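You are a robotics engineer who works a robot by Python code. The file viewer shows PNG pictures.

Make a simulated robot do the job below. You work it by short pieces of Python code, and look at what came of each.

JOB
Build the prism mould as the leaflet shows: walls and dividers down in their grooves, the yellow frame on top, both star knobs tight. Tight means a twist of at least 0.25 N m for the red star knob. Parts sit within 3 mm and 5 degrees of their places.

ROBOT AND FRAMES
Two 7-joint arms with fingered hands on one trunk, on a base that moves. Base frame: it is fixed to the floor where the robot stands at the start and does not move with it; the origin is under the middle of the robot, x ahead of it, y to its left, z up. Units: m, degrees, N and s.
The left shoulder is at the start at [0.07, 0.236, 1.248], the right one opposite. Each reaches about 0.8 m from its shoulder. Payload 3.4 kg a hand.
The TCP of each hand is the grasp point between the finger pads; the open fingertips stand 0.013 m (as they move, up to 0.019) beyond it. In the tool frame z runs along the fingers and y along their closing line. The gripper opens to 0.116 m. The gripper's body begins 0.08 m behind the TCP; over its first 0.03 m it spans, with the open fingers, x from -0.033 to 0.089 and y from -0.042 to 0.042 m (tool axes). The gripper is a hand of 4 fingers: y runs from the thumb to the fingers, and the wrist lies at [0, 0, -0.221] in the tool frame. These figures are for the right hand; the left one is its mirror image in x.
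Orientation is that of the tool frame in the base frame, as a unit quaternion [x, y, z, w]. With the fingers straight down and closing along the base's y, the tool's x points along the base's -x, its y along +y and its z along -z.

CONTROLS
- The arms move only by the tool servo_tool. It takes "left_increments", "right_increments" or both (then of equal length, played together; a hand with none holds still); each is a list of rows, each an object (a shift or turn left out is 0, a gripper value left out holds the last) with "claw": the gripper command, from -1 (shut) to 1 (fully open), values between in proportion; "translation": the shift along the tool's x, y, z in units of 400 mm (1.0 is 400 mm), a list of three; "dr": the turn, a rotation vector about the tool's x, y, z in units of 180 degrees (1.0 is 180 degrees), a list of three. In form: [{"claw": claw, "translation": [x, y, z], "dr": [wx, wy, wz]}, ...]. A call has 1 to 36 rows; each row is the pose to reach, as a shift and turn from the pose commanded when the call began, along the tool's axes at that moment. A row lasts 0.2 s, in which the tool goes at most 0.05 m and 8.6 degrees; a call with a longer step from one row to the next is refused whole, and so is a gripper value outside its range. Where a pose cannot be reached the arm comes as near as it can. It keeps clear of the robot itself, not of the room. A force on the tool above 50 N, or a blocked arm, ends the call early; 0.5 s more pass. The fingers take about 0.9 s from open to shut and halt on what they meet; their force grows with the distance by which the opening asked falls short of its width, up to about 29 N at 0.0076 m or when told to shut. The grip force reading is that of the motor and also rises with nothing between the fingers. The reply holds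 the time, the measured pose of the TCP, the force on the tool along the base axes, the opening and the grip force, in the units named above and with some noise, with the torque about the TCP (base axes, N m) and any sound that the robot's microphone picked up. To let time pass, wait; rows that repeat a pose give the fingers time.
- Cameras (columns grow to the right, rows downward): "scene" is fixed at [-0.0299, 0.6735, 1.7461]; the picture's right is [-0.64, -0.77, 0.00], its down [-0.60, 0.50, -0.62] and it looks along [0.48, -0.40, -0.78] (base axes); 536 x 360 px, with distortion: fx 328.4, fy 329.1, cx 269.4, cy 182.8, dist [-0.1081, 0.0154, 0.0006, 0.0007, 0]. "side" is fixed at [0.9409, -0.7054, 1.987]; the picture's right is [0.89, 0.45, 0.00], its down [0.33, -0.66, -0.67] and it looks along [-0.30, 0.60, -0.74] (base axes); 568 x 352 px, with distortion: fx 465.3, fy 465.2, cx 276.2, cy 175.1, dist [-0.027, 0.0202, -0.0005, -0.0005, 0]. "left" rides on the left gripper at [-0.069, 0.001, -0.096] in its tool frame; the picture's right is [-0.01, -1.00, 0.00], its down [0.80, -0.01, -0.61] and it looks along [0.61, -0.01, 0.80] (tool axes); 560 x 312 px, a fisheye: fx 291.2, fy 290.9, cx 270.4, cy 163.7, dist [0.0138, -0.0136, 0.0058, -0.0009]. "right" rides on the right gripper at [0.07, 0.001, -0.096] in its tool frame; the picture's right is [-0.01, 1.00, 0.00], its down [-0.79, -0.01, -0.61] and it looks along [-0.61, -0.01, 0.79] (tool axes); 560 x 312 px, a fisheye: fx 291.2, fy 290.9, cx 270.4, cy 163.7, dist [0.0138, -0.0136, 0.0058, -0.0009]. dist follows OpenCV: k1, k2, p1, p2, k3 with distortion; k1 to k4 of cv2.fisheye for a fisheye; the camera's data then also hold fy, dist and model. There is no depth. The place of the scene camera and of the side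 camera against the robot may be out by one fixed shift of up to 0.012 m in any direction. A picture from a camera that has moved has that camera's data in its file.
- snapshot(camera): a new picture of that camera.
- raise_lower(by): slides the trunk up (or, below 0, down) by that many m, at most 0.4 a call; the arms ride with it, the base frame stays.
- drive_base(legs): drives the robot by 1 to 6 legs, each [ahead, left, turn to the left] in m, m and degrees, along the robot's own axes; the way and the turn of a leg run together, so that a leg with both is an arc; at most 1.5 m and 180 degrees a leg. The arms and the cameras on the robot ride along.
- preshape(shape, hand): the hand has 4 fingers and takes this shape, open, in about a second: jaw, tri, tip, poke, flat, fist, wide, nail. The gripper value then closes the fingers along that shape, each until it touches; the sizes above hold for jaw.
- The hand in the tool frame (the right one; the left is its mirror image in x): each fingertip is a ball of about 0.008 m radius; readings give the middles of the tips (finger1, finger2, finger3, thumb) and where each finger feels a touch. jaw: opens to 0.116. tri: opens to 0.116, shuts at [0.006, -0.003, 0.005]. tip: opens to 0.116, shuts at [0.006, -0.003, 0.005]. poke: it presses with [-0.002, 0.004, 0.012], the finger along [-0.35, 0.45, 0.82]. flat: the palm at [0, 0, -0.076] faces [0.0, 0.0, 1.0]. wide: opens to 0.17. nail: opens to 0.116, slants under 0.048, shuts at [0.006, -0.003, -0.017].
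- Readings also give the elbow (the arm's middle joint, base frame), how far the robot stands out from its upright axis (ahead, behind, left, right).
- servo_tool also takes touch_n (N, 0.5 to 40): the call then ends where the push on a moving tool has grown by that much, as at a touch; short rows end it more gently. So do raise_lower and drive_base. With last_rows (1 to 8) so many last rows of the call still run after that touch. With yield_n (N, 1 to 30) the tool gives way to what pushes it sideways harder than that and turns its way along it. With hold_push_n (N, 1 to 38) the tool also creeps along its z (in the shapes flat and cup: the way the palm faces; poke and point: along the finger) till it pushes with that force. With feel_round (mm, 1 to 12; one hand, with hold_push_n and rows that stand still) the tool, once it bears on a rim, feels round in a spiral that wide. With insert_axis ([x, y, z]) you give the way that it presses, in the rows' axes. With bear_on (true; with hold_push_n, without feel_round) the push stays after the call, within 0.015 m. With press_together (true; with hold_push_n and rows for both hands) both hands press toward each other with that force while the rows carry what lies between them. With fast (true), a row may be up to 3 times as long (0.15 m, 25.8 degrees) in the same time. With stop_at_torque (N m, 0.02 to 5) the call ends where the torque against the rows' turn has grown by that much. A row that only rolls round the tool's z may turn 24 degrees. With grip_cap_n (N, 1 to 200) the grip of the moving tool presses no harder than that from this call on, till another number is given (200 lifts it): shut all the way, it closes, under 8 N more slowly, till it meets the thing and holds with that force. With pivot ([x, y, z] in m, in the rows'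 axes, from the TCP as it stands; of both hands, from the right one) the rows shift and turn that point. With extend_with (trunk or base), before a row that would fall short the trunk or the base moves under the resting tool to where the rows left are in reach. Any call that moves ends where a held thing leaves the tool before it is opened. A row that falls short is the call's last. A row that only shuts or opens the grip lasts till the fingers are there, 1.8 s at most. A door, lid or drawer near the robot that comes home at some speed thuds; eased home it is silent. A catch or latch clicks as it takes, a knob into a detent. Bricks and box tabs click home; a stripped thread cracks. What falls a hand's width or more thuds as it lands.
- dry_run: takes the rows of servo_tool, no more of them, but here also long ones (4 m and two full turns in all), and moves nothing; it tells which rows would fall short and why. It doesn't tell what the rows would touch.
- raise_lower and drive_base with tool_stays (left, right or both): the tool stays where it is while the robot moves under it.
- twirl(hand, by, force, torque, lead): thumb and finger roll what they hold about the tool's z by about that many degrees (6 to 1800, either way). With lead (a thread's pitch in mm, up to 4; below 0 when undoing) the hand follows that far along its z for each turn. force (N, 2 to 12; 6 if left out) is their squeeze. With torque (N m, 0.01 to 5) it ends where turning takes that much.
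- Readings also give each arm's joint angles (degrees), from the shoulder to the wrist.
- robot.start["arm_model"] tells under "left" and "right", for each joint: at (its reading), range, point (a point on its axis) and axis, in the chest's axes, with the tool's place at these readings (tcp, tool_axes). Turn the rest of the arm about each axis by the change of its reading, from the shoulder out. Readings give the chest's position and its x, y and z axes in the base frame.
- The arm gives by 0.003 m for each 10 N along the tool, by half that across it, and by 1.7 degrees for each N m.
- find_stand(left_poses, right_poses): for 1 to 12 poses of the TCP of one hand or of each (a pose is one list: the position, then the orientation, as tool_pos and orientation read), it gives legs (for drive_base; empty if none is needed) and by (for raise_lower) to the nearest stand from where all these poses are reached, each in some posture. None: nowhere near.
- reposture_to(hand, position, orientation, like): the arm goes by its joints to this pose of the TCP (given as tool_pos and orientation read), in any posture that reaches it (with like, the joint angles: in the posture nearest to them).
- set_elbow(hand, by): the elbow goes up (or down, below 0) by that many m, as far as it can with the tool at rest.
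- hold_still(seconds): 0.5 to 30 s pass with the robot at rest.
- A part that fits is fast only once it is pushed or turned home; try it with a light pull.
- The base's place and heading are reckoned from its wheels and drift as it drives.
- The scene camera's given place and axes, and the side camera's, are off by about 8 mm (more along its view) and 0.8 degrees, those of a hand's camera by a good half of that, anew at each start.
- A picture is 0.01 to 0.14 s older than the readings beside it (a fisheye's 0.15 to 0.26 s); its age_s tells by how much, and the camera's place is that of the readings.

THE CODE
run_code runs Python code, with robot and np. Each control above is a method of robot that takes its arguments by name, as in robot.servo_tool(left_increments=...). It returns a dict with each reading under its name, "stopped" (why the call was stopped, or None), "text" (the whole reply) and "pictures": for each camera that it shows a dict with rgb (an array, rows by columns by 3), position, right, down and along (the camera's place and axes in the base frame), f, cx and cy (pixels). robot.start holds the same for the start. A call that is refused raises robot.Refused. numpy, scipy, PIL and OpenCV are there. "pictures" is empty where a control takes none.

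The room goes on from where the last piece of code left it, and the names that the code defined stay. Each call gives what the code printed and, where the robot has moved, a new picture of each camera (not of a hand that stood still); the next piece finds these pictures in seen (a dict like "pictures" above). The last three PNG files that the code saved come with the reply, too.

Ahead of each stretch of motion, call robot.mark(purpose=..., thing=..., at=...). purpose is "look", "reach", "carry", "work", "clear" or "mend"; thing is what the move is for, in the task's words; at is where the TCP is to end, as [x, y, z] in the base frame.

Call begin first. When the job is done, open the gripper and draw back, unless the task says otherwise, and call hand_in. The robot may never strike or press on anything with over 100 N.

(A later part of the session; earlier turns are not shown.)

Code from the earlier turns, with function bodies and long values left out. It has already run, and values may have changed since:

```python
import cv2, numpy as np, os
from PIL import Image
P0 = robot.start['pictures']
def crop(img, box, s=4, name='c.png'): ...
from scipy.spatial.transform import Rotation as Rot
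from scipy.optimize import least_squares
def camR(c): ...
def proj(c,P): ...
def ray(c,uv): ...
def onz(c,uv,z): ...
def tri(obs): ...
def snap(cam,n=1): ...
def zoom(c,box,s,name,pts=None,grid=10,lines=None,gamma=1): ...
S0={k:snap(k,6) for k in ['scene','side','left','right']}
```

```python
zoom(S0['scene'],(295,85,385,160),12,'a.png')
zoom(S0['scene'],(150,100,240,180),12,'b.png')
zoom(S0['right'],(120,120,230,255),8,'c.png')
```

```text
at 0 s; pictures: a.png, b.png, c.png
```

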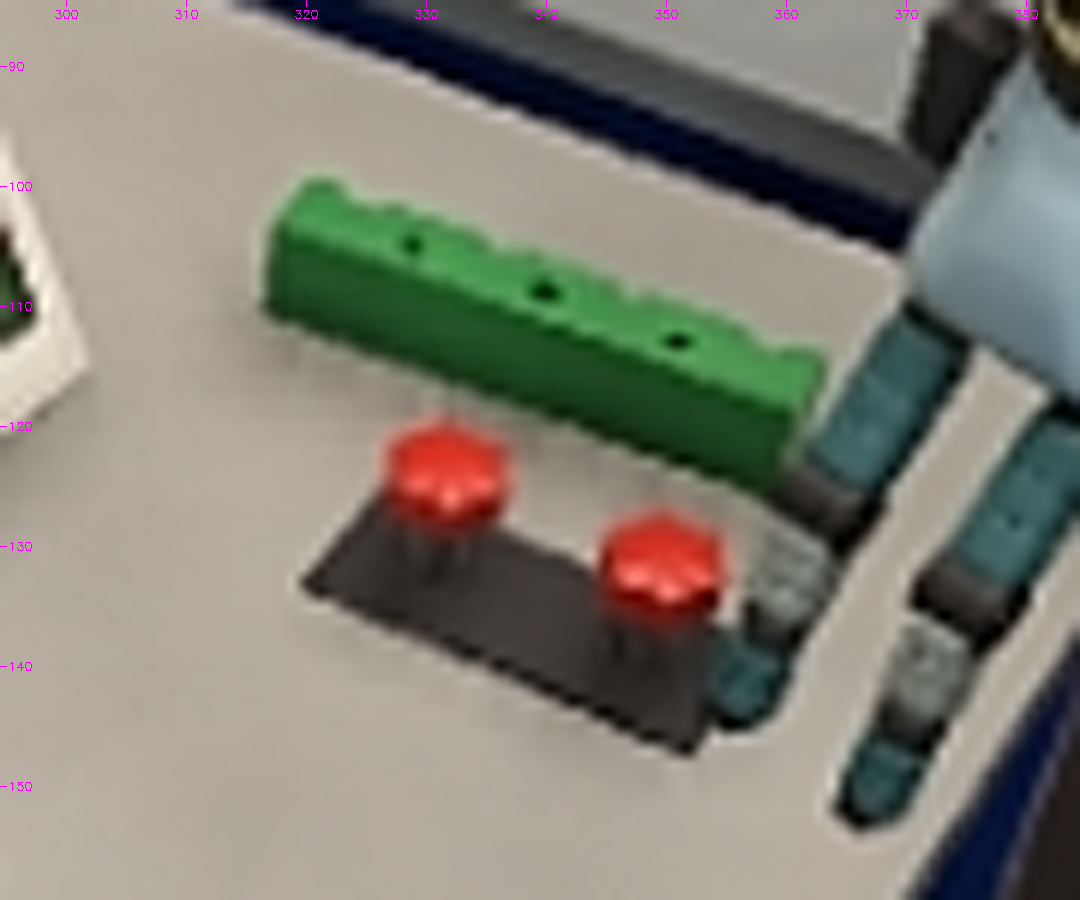

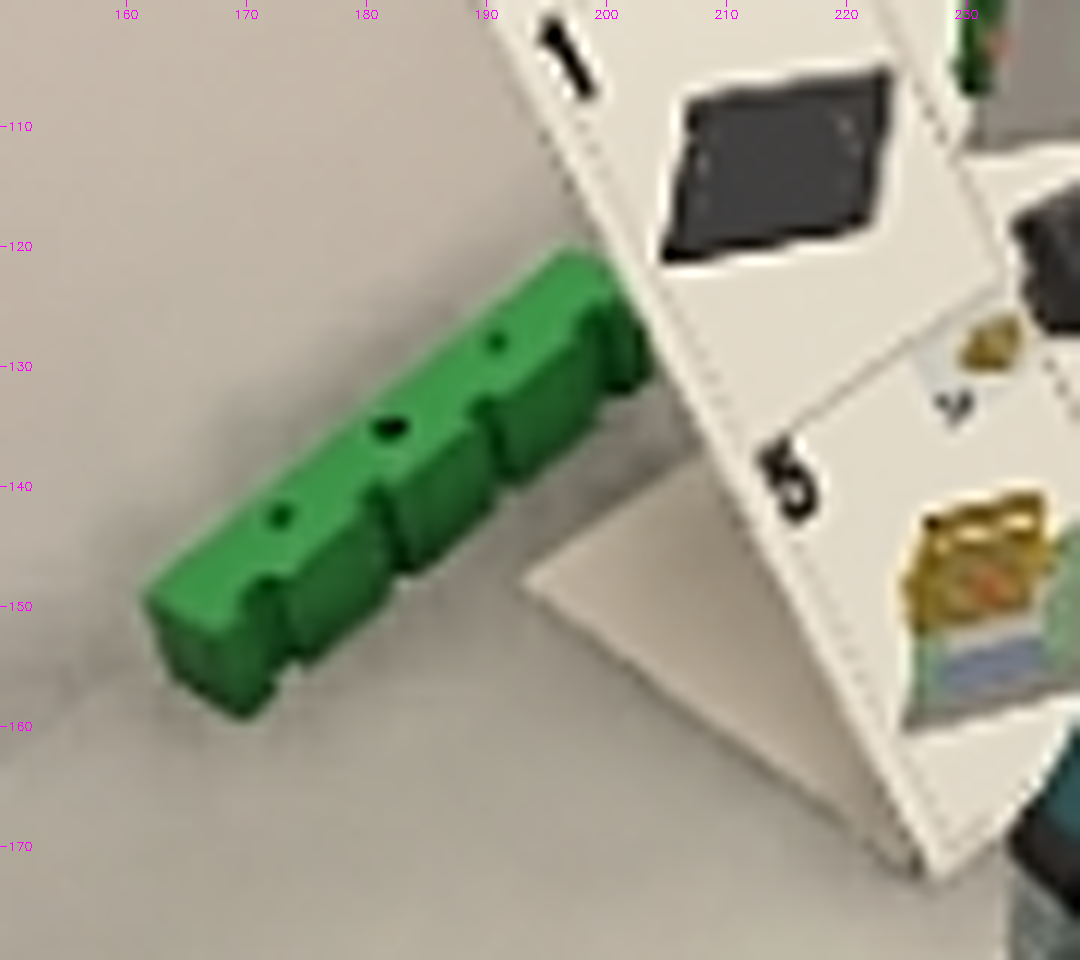

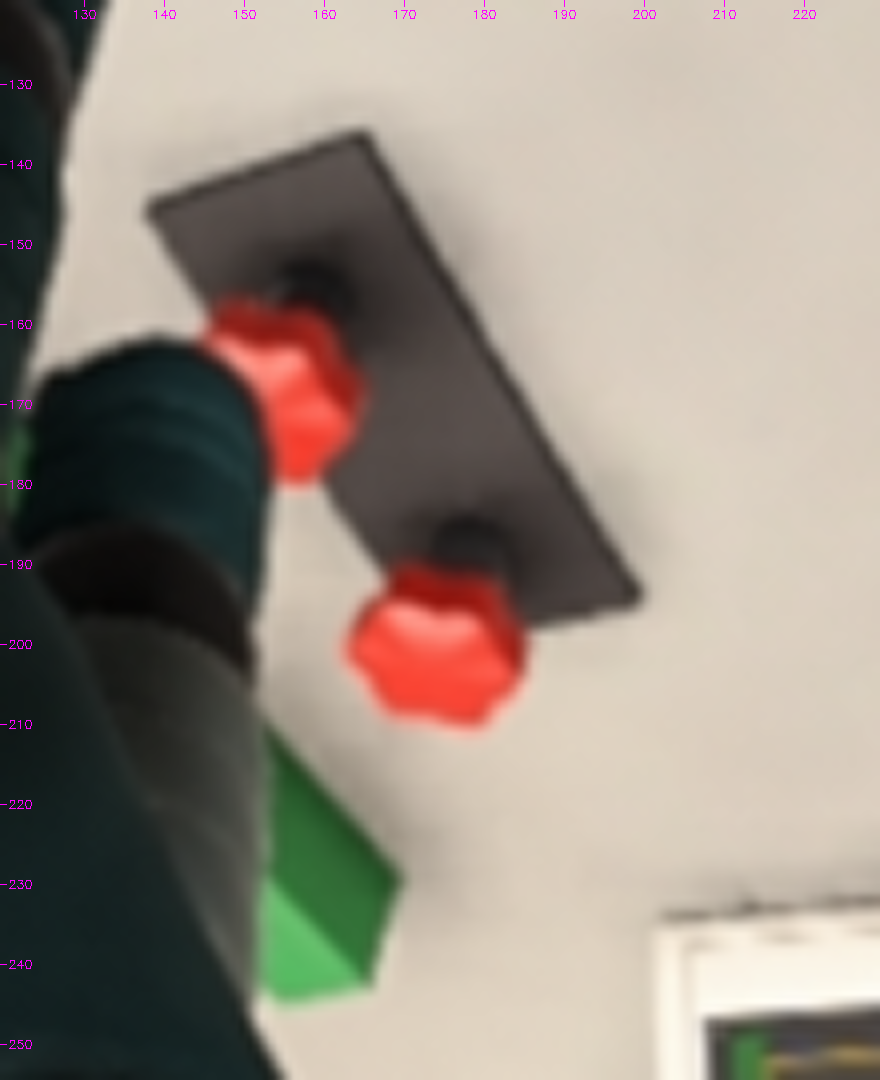

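```python
OBS=[]  # (camname, cam dict, point name, uv, sigma)
def addobs(cn,c,x0,y0,s,d,sig=0.5):
    for k,(X,Y) in d.items():
        OBS.append((cn,c,k,np.array([x0+(X+.5)/s-.5,y0+(Y+.5)/s-.5]),sig))
addobs('side',S0['side'],215,80,9,dict(sc_nr=(108,962),sc_fr=(664,1035),sc_nl=(260,495),sc_fl=(761,556),studR=(396,834),studRb=(400,955),studL=(498,462),studLb=(499,573),
  pin_nr=(266,905),pin_fr=(535,940),pin_nl=(376,527),pin_fl=(624,557),rk_nr=(253,408),rk_fr=(762,463),rk_fl=(825,162),rk_nl=(355,112),
  b1r=(325,313),b1l=(407,65),b2r=(447,322),b2l=(523,75),s1r=(572,343),s1l=(637,88),s2r=(696,355),s2l=(755,98)))
addobs('right',S0['right'],290,20,5,dict(sc_nr=(101,326),sc_nl=(879,159),sc_fr=(224,833),studR=(288,697),studRb=(248,585),studL=(895,540),studLb=(810,452),pin_nr=(232,479),pin_fr=(281,728),pin_nl=(833,334),
  rk_nr=(1008,63),rk_fr=(972,588),b1r=(1118,183),b2r=(1108,325),s1r=(1090,458),s2r=(1070,577),ear_n=(978,822),fr_nl=(1122,797)))
addobs('scene',S0['scene'],110,160,6,dict(sc_nr=(1304,184),sc_fl=(741,328),studR=(1133,72),pin_nr=(1203,158),pin_fr=(1055,83),rk_fl=(410,752),rk_nl=(770,1020),rk_fr=(680,445),
  s2r=(694,455),s2l=(463,728),s1r=(775,508),s1l=(548,792),b2l=(635,855),b1l=(728,922),fr_fr=(207,152),fr_nr=(477,219),fr_nl=(353,445),fr_fl=(68,360),ear_n=(448,352)))
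addobs('left',S0['left'],60,0,3,dict(sc_nl=(709,199),sc_nr=(1201,103),pin_nl=(740,83),pin_nr=(1166,10),rk_nr=(583,262),rk_nl=(241,373),rk_fl=(67,32),b1r=(527,250),b2r=(489,143),s1r=(441,33),s1l=(113,182),s2l=(68,88)))
addobs('side',S0['side'],195,235,10,dict(kn_n=(252,232),kn_f=(527,275),tr_nr=(130,392),tr_fl=(664,277),gA_n=(317,627),gA_m=(502,647),gA_f=(689,666),gA_tfl=(879,640)))
addobs('scene',S0['scene'],295,85,12,dict(gA_f=(412,243),gA_m=(544,290),gA_n=(678,341),kn_f=(447,462),kn_n=(663,555),tr_fl=(301,582),tr_nl=(692,755),gA_tfl=(272,228),gA_bfl=(264,312)))
addobs('right',S0['right'],120,120,8,dict(tr_nr=(145,208),tr_nl=(365,130),tr_fl=(645,598),kn_f=(432,662),gA_tfl=(370,987),gA_bfl=(404,880)))
addobs('side',S0['side'],325,100,9,dict(gB_l=(758,657),gB_m=(759,756),gB_r=(761,861),gB_tfl=(791,570),gB_tnl=(703,560),fr_nl=(112,115),fr_fl=(512,77),fr_nr=(192,355),fr_fr=(620,313),ear_n=(111,269)))
addobs('scene',S0['scene'],150,100,12,dict(gB_l=(279,516),gB_m=(390,427),gB_r=(497,342),gB_tfl=(142,598),gB_tnl=(222,632)))
addobs('side',S0['side'],180,60,4,dict(lf_tl=(853,266),lf_tr=(752,735),lf_br=(476,895),lf_bl=(610,462)),0.8)
addobs('scene',S0['scene'],150,30,5,dict(lf_tl=(187,320),lf_tr=(630,70),lf_br=(762,430),lf_bl=(388,714)),0.8)
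addobs('right',S0['right'],0,0,3,dict(lf_br=(608,705)),0.8)
CAL={k:np.zeros(6) for k in ['scene','side','left','right']}
def corr(c,x):
    R=camR(c); c2=dict(c); c2['position']=np.array(c['position'])+x[:3]@R
    R2=Rot.from_rotvec(x[3:]).as_matrix().T@R
    c2['right'],c2['down'],c2['along']=R2; return c2
def C(cn,c): return corr(c,CAL[cn])
def bundle(extra=None,verbose=True):
    from collections import Counter
    cnt=Counter(o[2] for o in OBS); names=[n for n in cnt if cnt[n]>=2]
    idx={n:i for i,n in enumerate(names)}
    P=np.array([tri([(C(o[0],o[1]),o[3]) for o in OBS if o[2]==n])[0] for n in names])
    groups={}
    for o in OBS:
        if o[2] in idx: groups.setdefault(id(o[1]),[]).append(o)
    G=[(g[0][0],g[0][1],np.array([idx[o[2]] for o in g]),np.array([o[3] for o in g]),np.array([o[4] for o in g])) for g in groups.values()]
    cams=list(CAL); hg=[i for i,g in enumerate(G) if g[0] in('left','right')]
    def unpack(x): return {k:x[6*i:6*i+6] for i,k in enumerate(cams)},x[24:24+6*len(hg)].reshape(-1,6),x[24+6*len(hg):].reshape(-1,3)
    def res(x):
        cal,sh,Pp=unpack(x); r=[]
        for i,(cn,c,ii,uv,sg) in enumerate(G):
            xx=cal[cn]+(sh[hg.index(i)] if i in hg else 0)
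            r.append(((proj(corr(c,xx),Pp[ii])-uv)/sg[:,None]).ravel())
        for k in cams:
            sp,sr=(0.009,0.6) if k in('scene','side') else (0.003,0.35)
            r.append(cal[k][:3]/sp); r.append(cal[k][3:]/np.radians(sr))
        r.append((sh[:,:3]/0.0004).ravel()); r.append((sh[:,3:]/np.radians(0.08)).ravel())
        if extra: r.append(np.array(extra({n:Pp[i] for n,i in idx.items()},cal)))
        return np.concatenate(r)
    x0=np.concatenate([CAL[k] for k in cams]+[np.zeros(6*len(hg)),P.ravel()])
    s=least_squares(res,x0,loss='soft_l1',f_scale=2,x_scale=0.01)
    cal,sh,Pp=unpack(s.x)
    for k in cams: CAL[k]=cal[k].copy()
    PT={n:Pp[i] for n,i in idx.items()}
    if verbose:
        for k in cams: print(k,CAL[k][:3]*1000,np.degrees(CAL[k][3:]))
        for n in names: print(n,PT[n],[ (o[0][:2],round(float(np.linalg.norm(proj(C(o[0],o[1]),PT[n])[0]-o[3])),1)) for o in OBS if o[2]==n])
    return PT
def ex0(P,cal):
    r=[]
    for grp in (['sc_nr','sc_fr','sc_nl','sc_fl'],['rk_nr','rk_fr','rk_fl','rk_nl','tr_nr','tr_fl','tr_nl'],['gA_n','gA_m','gA_f','gB_l','gB_m','gB_r'],['studR','studL'],['pin_nr','pin_fr','pin_nl'],['b1r','b2r','s1r','s2r','b1l','b2l','s1l','s2l'],['fr_nl','fr_nr','fr_fl','fr_fr']):
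        z=np.array([P[n][2] for n in grp]); r+=list((z-z.mean())/0.0005)
    return r
PT=bundle(ex0)
```

```text
scene [ 6.5114 -6.4653 16.3472] [ 0.1489 -0.4259 -0.5258]
side [ 1.7041 10.133  -4.5879] [0.5056 0.0288 0.2571]
left [-2.8308 -0.4378  5.2412] [-0.1702 -0.2618  0.2415]
right [-0.27    3.9054 -3.3801] [-0.2518  0.0626  0.116 ]
sc_nr [0.3694 0.0906 0.8744] [('si', 0.3), ('ri', 0.1), ('sc', 0.1), ('le', 0.2)]
sc_fr [0.5595 0.1475 0.8744] [('si', 0.2), ('ri', 0.0)]
sc_nl [0.298  0.3301 0.8743] [('si', 0.3), ('ri', 0.2), ('le', 0.1)]
sc_fl [0.4887 0.3858 0.8743] [('si', 0.4), ('sc', 0.3)]
studR [0.4575 0.1436 0.9303] [('si', 0.5), ('ri', 0.2), ('sc', 0.4)]
studRb [0.4578 0.1433 0.8707] [('si', 0.2), ('ri', 0.1)]
studL [0.4004 0.333  0.9301] [('si', 0.3), ('ri', 0.2)]
studLb [0.4007 0.334  0.8728] [('si', 0.4), ('ri', 0.1)]
pin_nr [0.4113 0.1294 0.8868] [('si', 0.2), ('ri', 0.2), ('sc', 0.1), ('le', 0.4)]
pin_fr [0.5034 0.1573 0.8866] [('si', 0.2), ('ri', 0.3), ('sc', 0.3)]
pin_nl [0.3538 0.3203 0.8864] [('si', 0.3), ('ri', 0.7), ('le', 0.4)]
rk_nr [0.2603 0.3882 0.8589] [('si', 0.0), ('ri', 0.4), ('le', 0.1)]
rk_fr [0.46   0.4479 0.8591] [('si', 0.2), ('ri', 0.1), ('sc', 0.1)]
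rk_fl [0.403  0.6396 0.8591] [('si', 0.2), ('sc', 0.4), ('le', 0.2)]
rk_nl [0.2028 0.5796 0.859 ] [('si', 0.4), ('sc', 0.3), ('le', 0.0)]
b1r [0.2835 0.41   0.9005] [('si', 0.1), ('ri', 0.1), ('le', 0.2)]
b1l [0.2352 0.5727 0.9004] [('si', 0.2), ('sc', 0.1)]
b2r [0.3315 0.4237 0.9006] [('si', 0.7), ('ri', 0.7), ('le', 0.6)]
b2l [0.2833 0.5873 0.9004] [('si', 0.1), ('sc', 0.0)]
s1r [0.3796 0.4399 0.9003] [('si', 0.4), ('ri', 0.2), ('sc', 0.7), ('le', 0.3)]
s1l [0.3307 0.6017 0.9004] [('si', 0.3), ('sc', 0.2), ('le', 0.1)]
s2r [0.4281 0.4544 0.9003] [('si', 0.3), ('ri', 0.2), ('sc', 0.3)]
s2l [0.379  0.6159 0.9004] [('si', 0.1), ('sc', 0.1), ('le', 0.0)]
ear_n [0.5804 0.5126 0.8631] [('ri', 0.3), ('sc', 0.3), ('si', 0.1)]
fr_nl [0.5521 0.5812 0.8816] [('ri', 0.1), ('sc', 0.3), ('si', 0.0)]
fr_fr [0.7735 0.5558 0.8816] [('sc', 0.3), ('si', 0.3)]
fr_nr [0.6329 0.4597 0.8817] [('sc', 0.1), ('si', 0.1)]
fr_fl [0.6919 0.6764 0.8817] [('sc', 0.1), ('si', 0.2)]
kn_n [ 0.4986 -0.1614  0.9032] [('si', 0.0), ('sc', 0.1)]
kn_f [ 0.5716 -0.1393  0.9017] [('si', 0.0), ('sc', 0.5), ('ri', 0.3)]
tr_nr [ 0.4767 -0.1976  0.8589] [('si', 0.3), ('ri', 0.2)]
tr_fl [ 0.5917 -0.1006  0.859 ] [('si', 0.1), ('sc', 0.2), ('ri', 0.2)]
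gA_n [ 0.5719 -0.2529  0.8965] [('si', 0.1), ('sc', 0.2)]
gA_m [ 0.6175 -0.2368  0.8966] [('si', 0.0), ('sc', 0.0)]
gA_f [ 0.663  -0.2202  0.8966] [('si', 0.1), ('sc', 0.1)]
gA_tfl [ 0.7027 -0.1917  0.8951] [('si', 0.1), ('sc', 0.4), ('ri', 0.2)]
tr_nl [ 0.4586 -0.1403  0.859 ] [('sc', 0.3), ('ri', 0.1)]
gA_bfl [ 0.6993 -0.1896  0.8602] [('sc', 0.1), ('ri', 0.0)]
gB_l [0.8738 0.3846 0.8966] [('si', 0.1), ('sc', 0.1)]
gB_m [0.8868 0.3381 0.8966] [('si', 0.1), ('sc', 0.1)]
gB_r [0.9002 0.2915 0.8965] [('si', 0.0), ('sc', 0.0)]
gB_tfl [0.8724 0.4339 0.8948] [('si', 0.1), ('sc', 0.1)]
gB_tnl [0.8421 0.4224 0.8966] [('si', 0.2), ('sc', 0.2)]
lf_tl [0.8013 0.3156 1.1205] [('si', 0.6), ('sc', 0.7)]
lf_tr [ 0.8647 -0.0971  1.1232] [('si', 0.2), ('sc', 0.4)]
lf_br [ 0.7135 -0.1169  0.8609] [('si', 0.8), ('sc', 0.4), ('ri', 0.5)]
lf_bl [0.6495 0.2966 0.8636] [('si', 0.6), ('sc', 0.6)]
at 0 s; pictures: none, as the robot has not moved
```

```python
zoom(S0['side'],(0,0,568,352),3,'a.png',grid=20,gamma=0.8)
zoom(S0['scene'],(0,0,536,360),3,'b.png',grid=20,gamma=0.8)
zoom(S0['left'],(0,0,560,312),3,'c.png',grid=20,gamma=0.7)
```

```text
at 0 s; pictures: a.png, b.png, c.png
```

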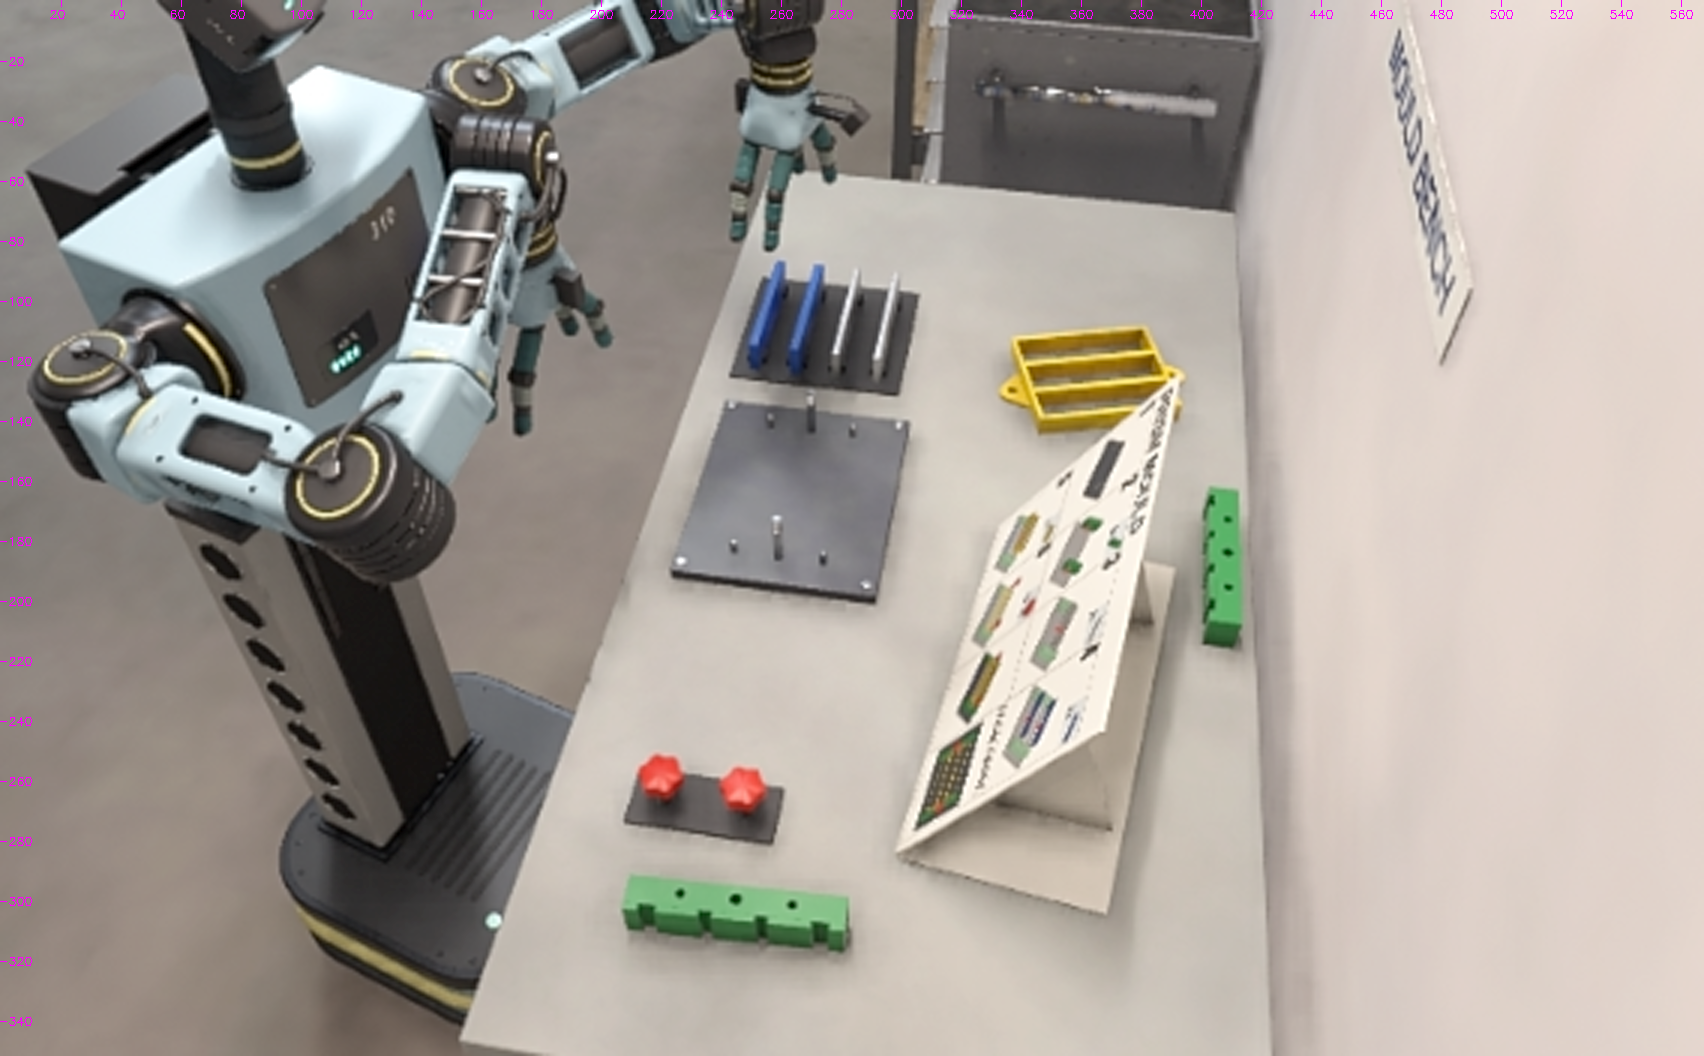

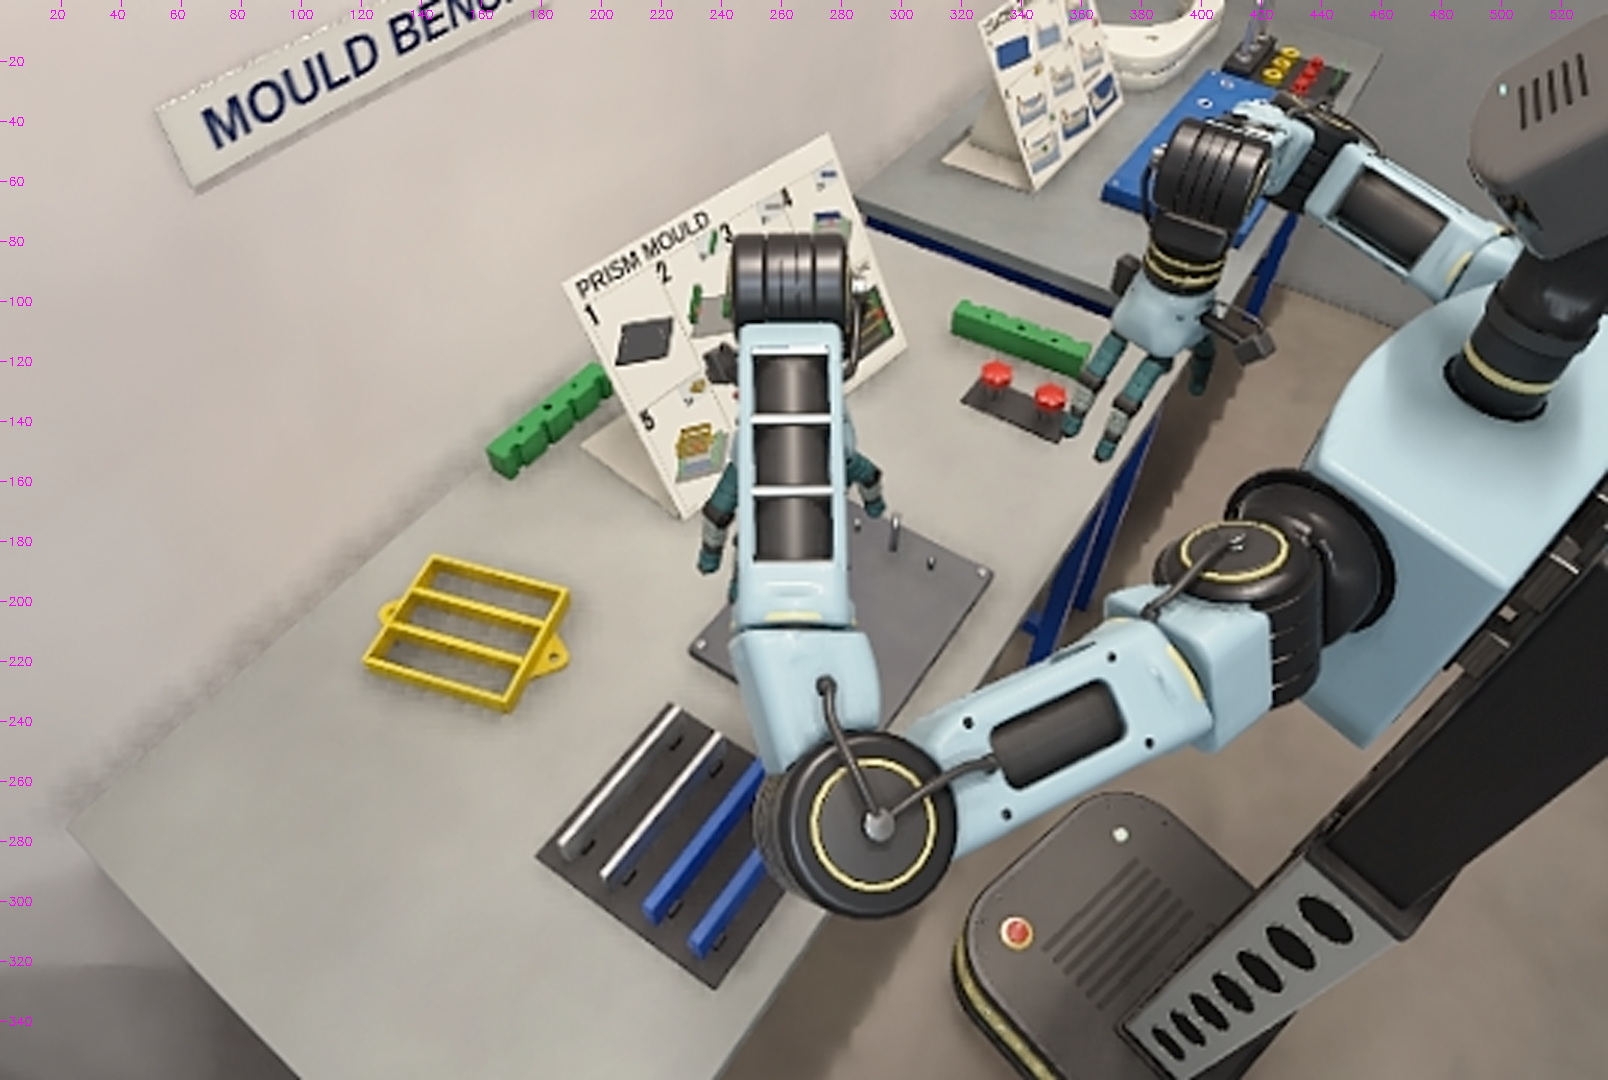

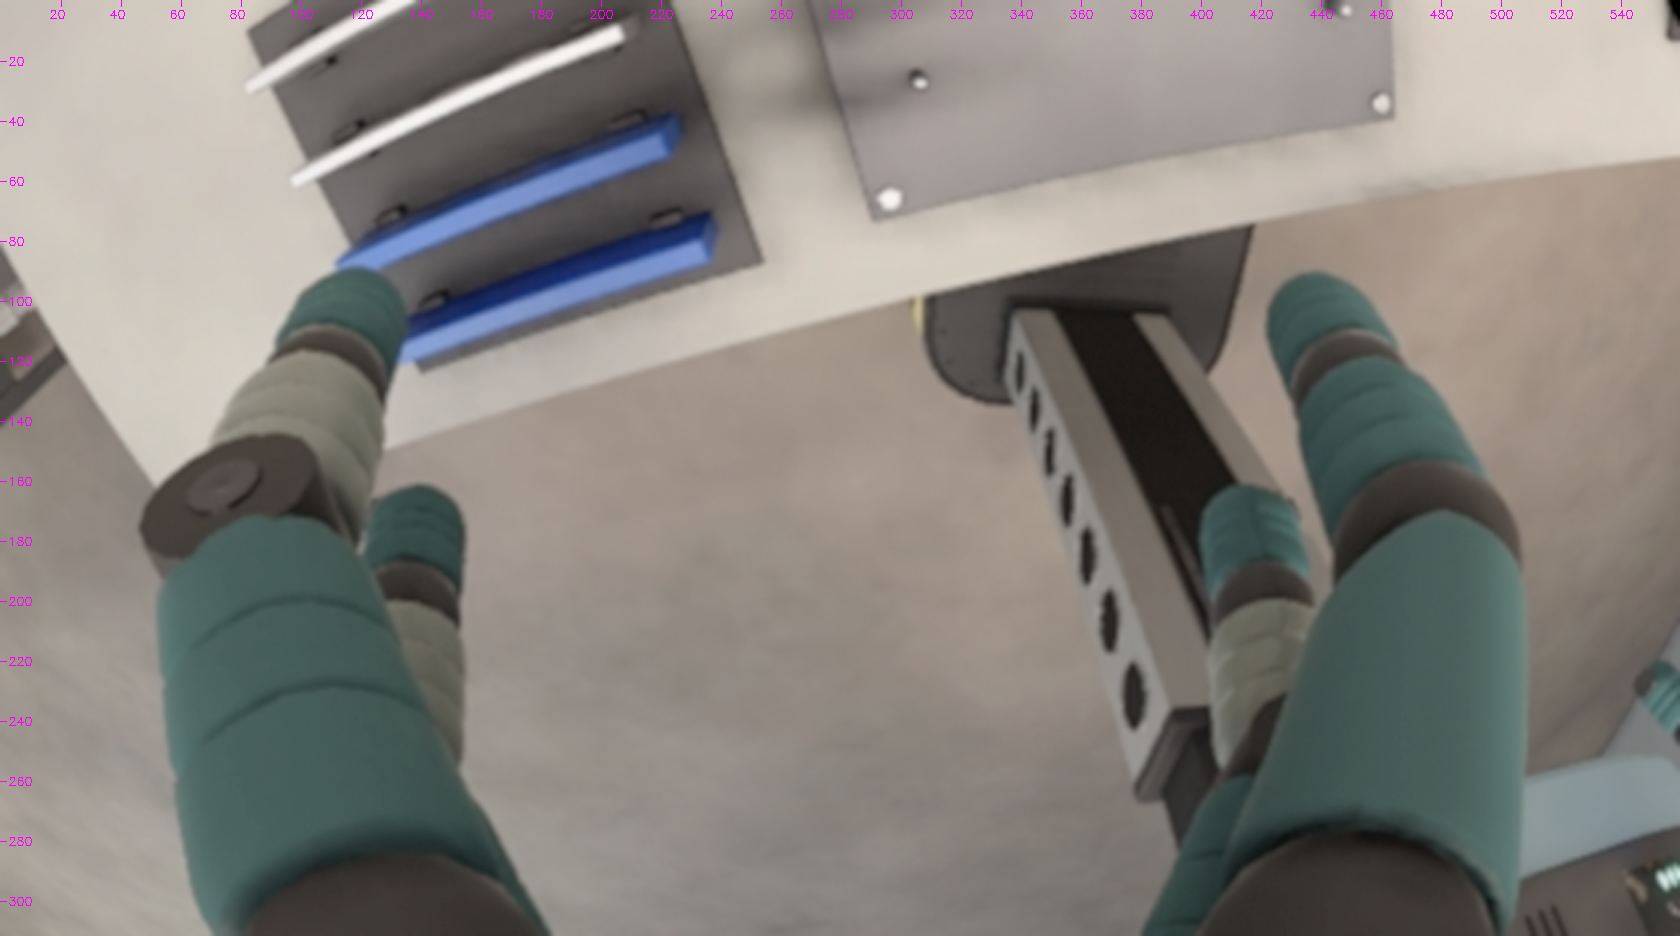

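```python
TH=np.radians(16.75); U=np.array([np.cos(TH),np.sin(TH),0]); V=np.array([-np.sin(TH),np.cos(TH),0]); Z=np.array([0,0,1.])
B=np.array([U,V,Z])
def tob(p): return np.array(p)@B.T
def frb(p): return np.array(p)@B
def px3(L): return (np.array(L,float)+.5)/3-.5
cs,cc,cl,cr=[C(k,S0[k]) for k in ('side','scene','left','right')]
print('side table',tob(onz(cs,px3([(461,1040),(600,660),(745,235),(1234,213),(1252,640),(1270,1040),(810,175)]),0.857)))
print('scene table',tob(onz(cc,px3([(68,828),(470,487),(715,1075),(1000,625),(300,1078)]),0.857)))
print('leaflet base',tob(onz(cs,px3([(898,855),(1107,913),(1175,568)]),0.858)),tob(onz(cc,px3([(582,447),(683,519)]),0.858)))
print('sign',tob(tri([(cs,px3((1441,363))),(cc,px3((195,192)))])[0]))
# sign corners on the wall
for cam,L in ((cs,[(1441,363),(1472,290)]),(cc,[(195,192),(155,110)])):
    r=ray(cam,px3(L)); p=cam['position']; t=(0.99-p@U)/(r@U); print('on wall',tob(p+r*t[:,None]))
print('base front (z .2)',onz(cc,px3([(1120,792),(975,895),(955,960),(1200,830)]),0.2))
print('chest', tri([(cs,px3((60,243))),(cc,px3((1510,585)))]))
print('legs floor',tob(onz(cr,px3([(540,125),(410,180),(1392,10)]),0.0)))
for n,p in PT.items(): print(n,tob(p))
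```

```text
side table [[ 0.3208 -0.5475  0.857 ]
 [ 0.3255 -0.1486  0.857 ]
 [ 0.3191  0.5873  0.857 ]
 [ 0.98    0.7508  0.857 ]
 [ 0.9772 -0.0138  0.857 ]
 [ 0.9779 -0.4373  0.857 ]
 [ 0.3809  0.7456  0.857 ]]
scene table [[0.9783 0.7545 0.857 ]
 [0.9637 0.1996 0.857 ]
 [0.3197 0.5511 0.857 ]
 [0.3331 0.0208 0.857 ]
 [0.6019 0.758  0.857 ]]
leaflet base [[ 0.6526 -0.3184  0.858 ]
 [ 0.841  -0.3449  0.858 ]
 [ 0.8988  0.0716  0.858 ]] [[0.893  0.0721 0.858 ]
 [0.712  0.0945 0.858 ]]
sign [1.1637 0.2135 1.1495]
on wall [[ 0.99   -0.1708  1.3621]
 [ 0.99   -0.1721  1.4252]]
on wall [[0.99   0.3296 1.3239]
 [0.99   0.33   1.3974]]
base front (z .2) [[ 0.1927 -0.1993  0.2   ]
 [ 0.2266  0.1154  0.2   ]
 [ 0.1738  0.2106  0.2   ]
 [ 0.0596 -0.2495  0.2   ]]
chest (array([-0.0816, -0.0637,  1.2043]), [array([28.3, 10.5]), array([35.6, -5.8])])
legs floor [[ 0.3689 -0.4902  0.    ]
 [ 0.3648 -0.7261  0.    ]
 [ 0.5067  0.8273  0.    ]]
sc_nr [ 0.3798 -0.0197  0.8744]
sc_fr [ 0.5783 -0.02    0.8744]
sc_nl [0.3805 0.2303 0.8743]
sc_fl [0.5792 0.2286 0.8743]
studR [0.4794 0.0056 0.9303]
studRb [0.4797 0.0053 0.8707]
studL [0.4793 0.2035 0.9301]
studLb [0.48   0.2044 0.8728]
pin_nr [0.4311 0.0054 0.8868]
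pin_fr [0.5273 0.0055 0.8866]
pin_nl [0.4311 0.2047 0.8864]
rk_nr [0.3611 0.2967 0.8589]
rk_fr [0.5696 0.2963 0.8591]
rk_fl [0.5702 0.4963 0.8591]
rk_nl [0.3612 0.4966 0.859 ]
b1r [0.3896 0.3109 0.9005]
b1l [0.3902 0.4807 0.9004]
b2r [0.4396 0.3101 0.9006]
b2l [0.4406 0.4807 0.9004]
s1r [0.4902 0.3118 0.9003]
s1l [0.4901 0.4809 0.9004]
s2r [0.5409 0.3117 0.9003]
s2l [0.5404 0.4805 0.9004]
ear_n [0.7035 0.3236 0.8631]
fr_nl [0.6962 0.3974 0.8816]
fr_fr [0.9008 0.3093 0.8816]
fr_nr [0.7385 0.2577 0.8817]
fr_fl [0.8575 0.4483 0.8817]
kn_n [ 0.4309 -0.2983  0.9032]
kn_f [ 0.5072 -0.2982  0.9017]
tr_nr [ 0.3995 -0.3266  0.8589]
tr_fl [ 0.5376 -0.2669  0.859 ]
gA_n [ 0.4748 -0.407   0.8965]
gA_m [ 0.5231 -0.4047  0.8966]
gA_f [ 0.5714 -0.4019  0.8966]
gA_tfl [ 0.6176 -0.3861  0.8951]
tr_nl [ 0.3987 -0.2665  0.859 ]
gA_bfl [ 0.6149 -0.3831  0.8602]
gB_l [0.9476 0.1165 0.8966]
gB_m [0.9466 0.0682 0.8966]
gB_r [0.946  0.0197 0.8965]
gB_tfl [0.9604 0.1641 0.8948]
gB_tnl [0.9281 0.1618 0.8966]
lf_tl [0.8583 0.0713 1.1205]
lf_tr [ 0.8001 -0.3422  1.1232]
lf_br [ 0.6495 -0.3176  0.8609]
lf_bl [0.7074 0.0969 0.8636]
at 0 s; pictures: none, as the robot has not moved
```

```python
AM=robot.start['arm_model']
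def fk(side,q,chest=np.array([0,0,1.2477]),CR=np.eye(3)):
    m=AM[side]; R=np.eye(3); t=np.zeros(3); pts=[]
    for i in range(7):
        p=np.array(m['point'][i]); a=np.array(m['axis'][i]); a=a/np.linalg.norm(a)
        pts.append(R@p+t)
        Ri=Rot.from_rotvec(a*np.radians(q[i]-m['at'][i])).as_matrix()
        t=R@(p-Ri@p)+t; R=R@Ri
    tcp=R@np.array(m['tcp'])+t; Rt=R@np.array(m['tool_axes']).T
    return CR@tcp+chest, CR@Rt, np.array(pts)@CR.T+chest
def ik(side,p,R,q0,chest,CR=np.eye(3),w=1e-4):
    rg=np.array(AM[side]['range'])
    def f(q):
        pp,RR,_=fk(side,q,chest,CR)
        return np.concatenate([(pp-p),0.2*Rot.from_matrix(RR@R.T).as_rotvec(),w*np.radians(q-q0)])
    s=least_squares(f,np.clip(q0,rg[:,0]+1e-3,rg[:,1]-1e-3),bounds=(rg[:,0],rg[:,1]))
    return s.x,np.linalg.norm(s.fun[:6])
def Rz(d): return Rot.from_euler('z',d,degrees=True).as_matrix()
def Rax(a,d): a=np.array(a,float); return Rot.from_rotvec(a/np.linalg.norm(a)*np.radians(d)).as_matrix()
RD=np.diag([-1.,1,-1])
def Rdown(yaw): return Rz(yaw)@RD   # yaw 0: tool x along -x, closing along y
def quat(R): return list(Rot.from_matrix(R).as_quat())
ST=robot.start
print(fk('left',ST['left_joint angles'],np.array(ST['chest position']),np.array(ST['chest axes']).T))
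# B grasp: left hand, camera (-x tool) on the -v side => yaw = 16.75-90
pB=frb([0.9467,0.068,0.880]); RB=Rax(V,-7)@Rax(U,-25)@Rdown(16.75-90-0.95)
print('tool z in bench',tob(RB[:,2]),'x',tob(RB[:,0]),'wrist',tob(pB-0.221*RB[:,2]))
print(robot.find_stand(left_poses=[list(pB)+quat(RB)]))
pA=np.array([0.6175,-0.2368,0.88])
poseL=[list(frb([0.479,0.204,0.895]))+quat(Rz(90)@RB), list(frb([0.39,0.395,0.89]))+quat(Rdown(-73)), list(frb([0.798,0.353,0.872]))+quat(Rdown(34)), list(frb([0.479,0.104,0.93]))+quat(Rdown(-73))]
poseR=[list(pA)+quat(Rdown(19.7)), list(frb([0.479,0.005,0.895]))+quat(Rdown(196.7)), list(frb([0.479,0.204,0.955]))+quat(Rdown(0))]
print(robot.find_stand(left_poses=poseL,right_poses=poseR))
import inspect
print([m for m in dir(robot) if not m.startswith('_')])
```

```text
(array([0.3523, 0.3593, 1.1617]), array([[-1.    , -0.0001,  0.0026],
       [-0.0001,  1.    ,  0.0006],
       [-0.0026,  0.0006, -1.    ]]), array([[0.0686, 0.1691, 1.2478],
       [0.0686, 0.236 , 1.2478],
       [0.0768, 0.3175, 1.244 ],
       [0.1211, 0.5059, 1.2484],
       [0.2053, 0.475 , 1.2953],
       [0.3517, 0.3592, 1.3831],
       [0.3519, 0.3592, 1.3281]]))
tool z in bench [ 0.1105 -0.4226 -0.8996] x [ 0.068   0.9062 -0.4174] wrist [0.9223 0.1614 1.0788]
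{'stopped': None, 'text': 'legs: [[0.3, 0.0, 0.0], [0.0, 0.0, -15.0]]\nby: -0.1', 'legs': [[0.3, 0.0, 0.0], [0.0, 0.0, -15.0]], 'by': -0.1, 'pictures': {}}
{'stopped': None, 'text': 'legs: [[0.225, 0.225, 0.0]]\nby: 0.1', 'legs': [[0.225, 0.225, 0.0]], 'by': 0.1, 'pictures': {}}
['Refused', 'start']
at 0 s; pictures: scene, side
```

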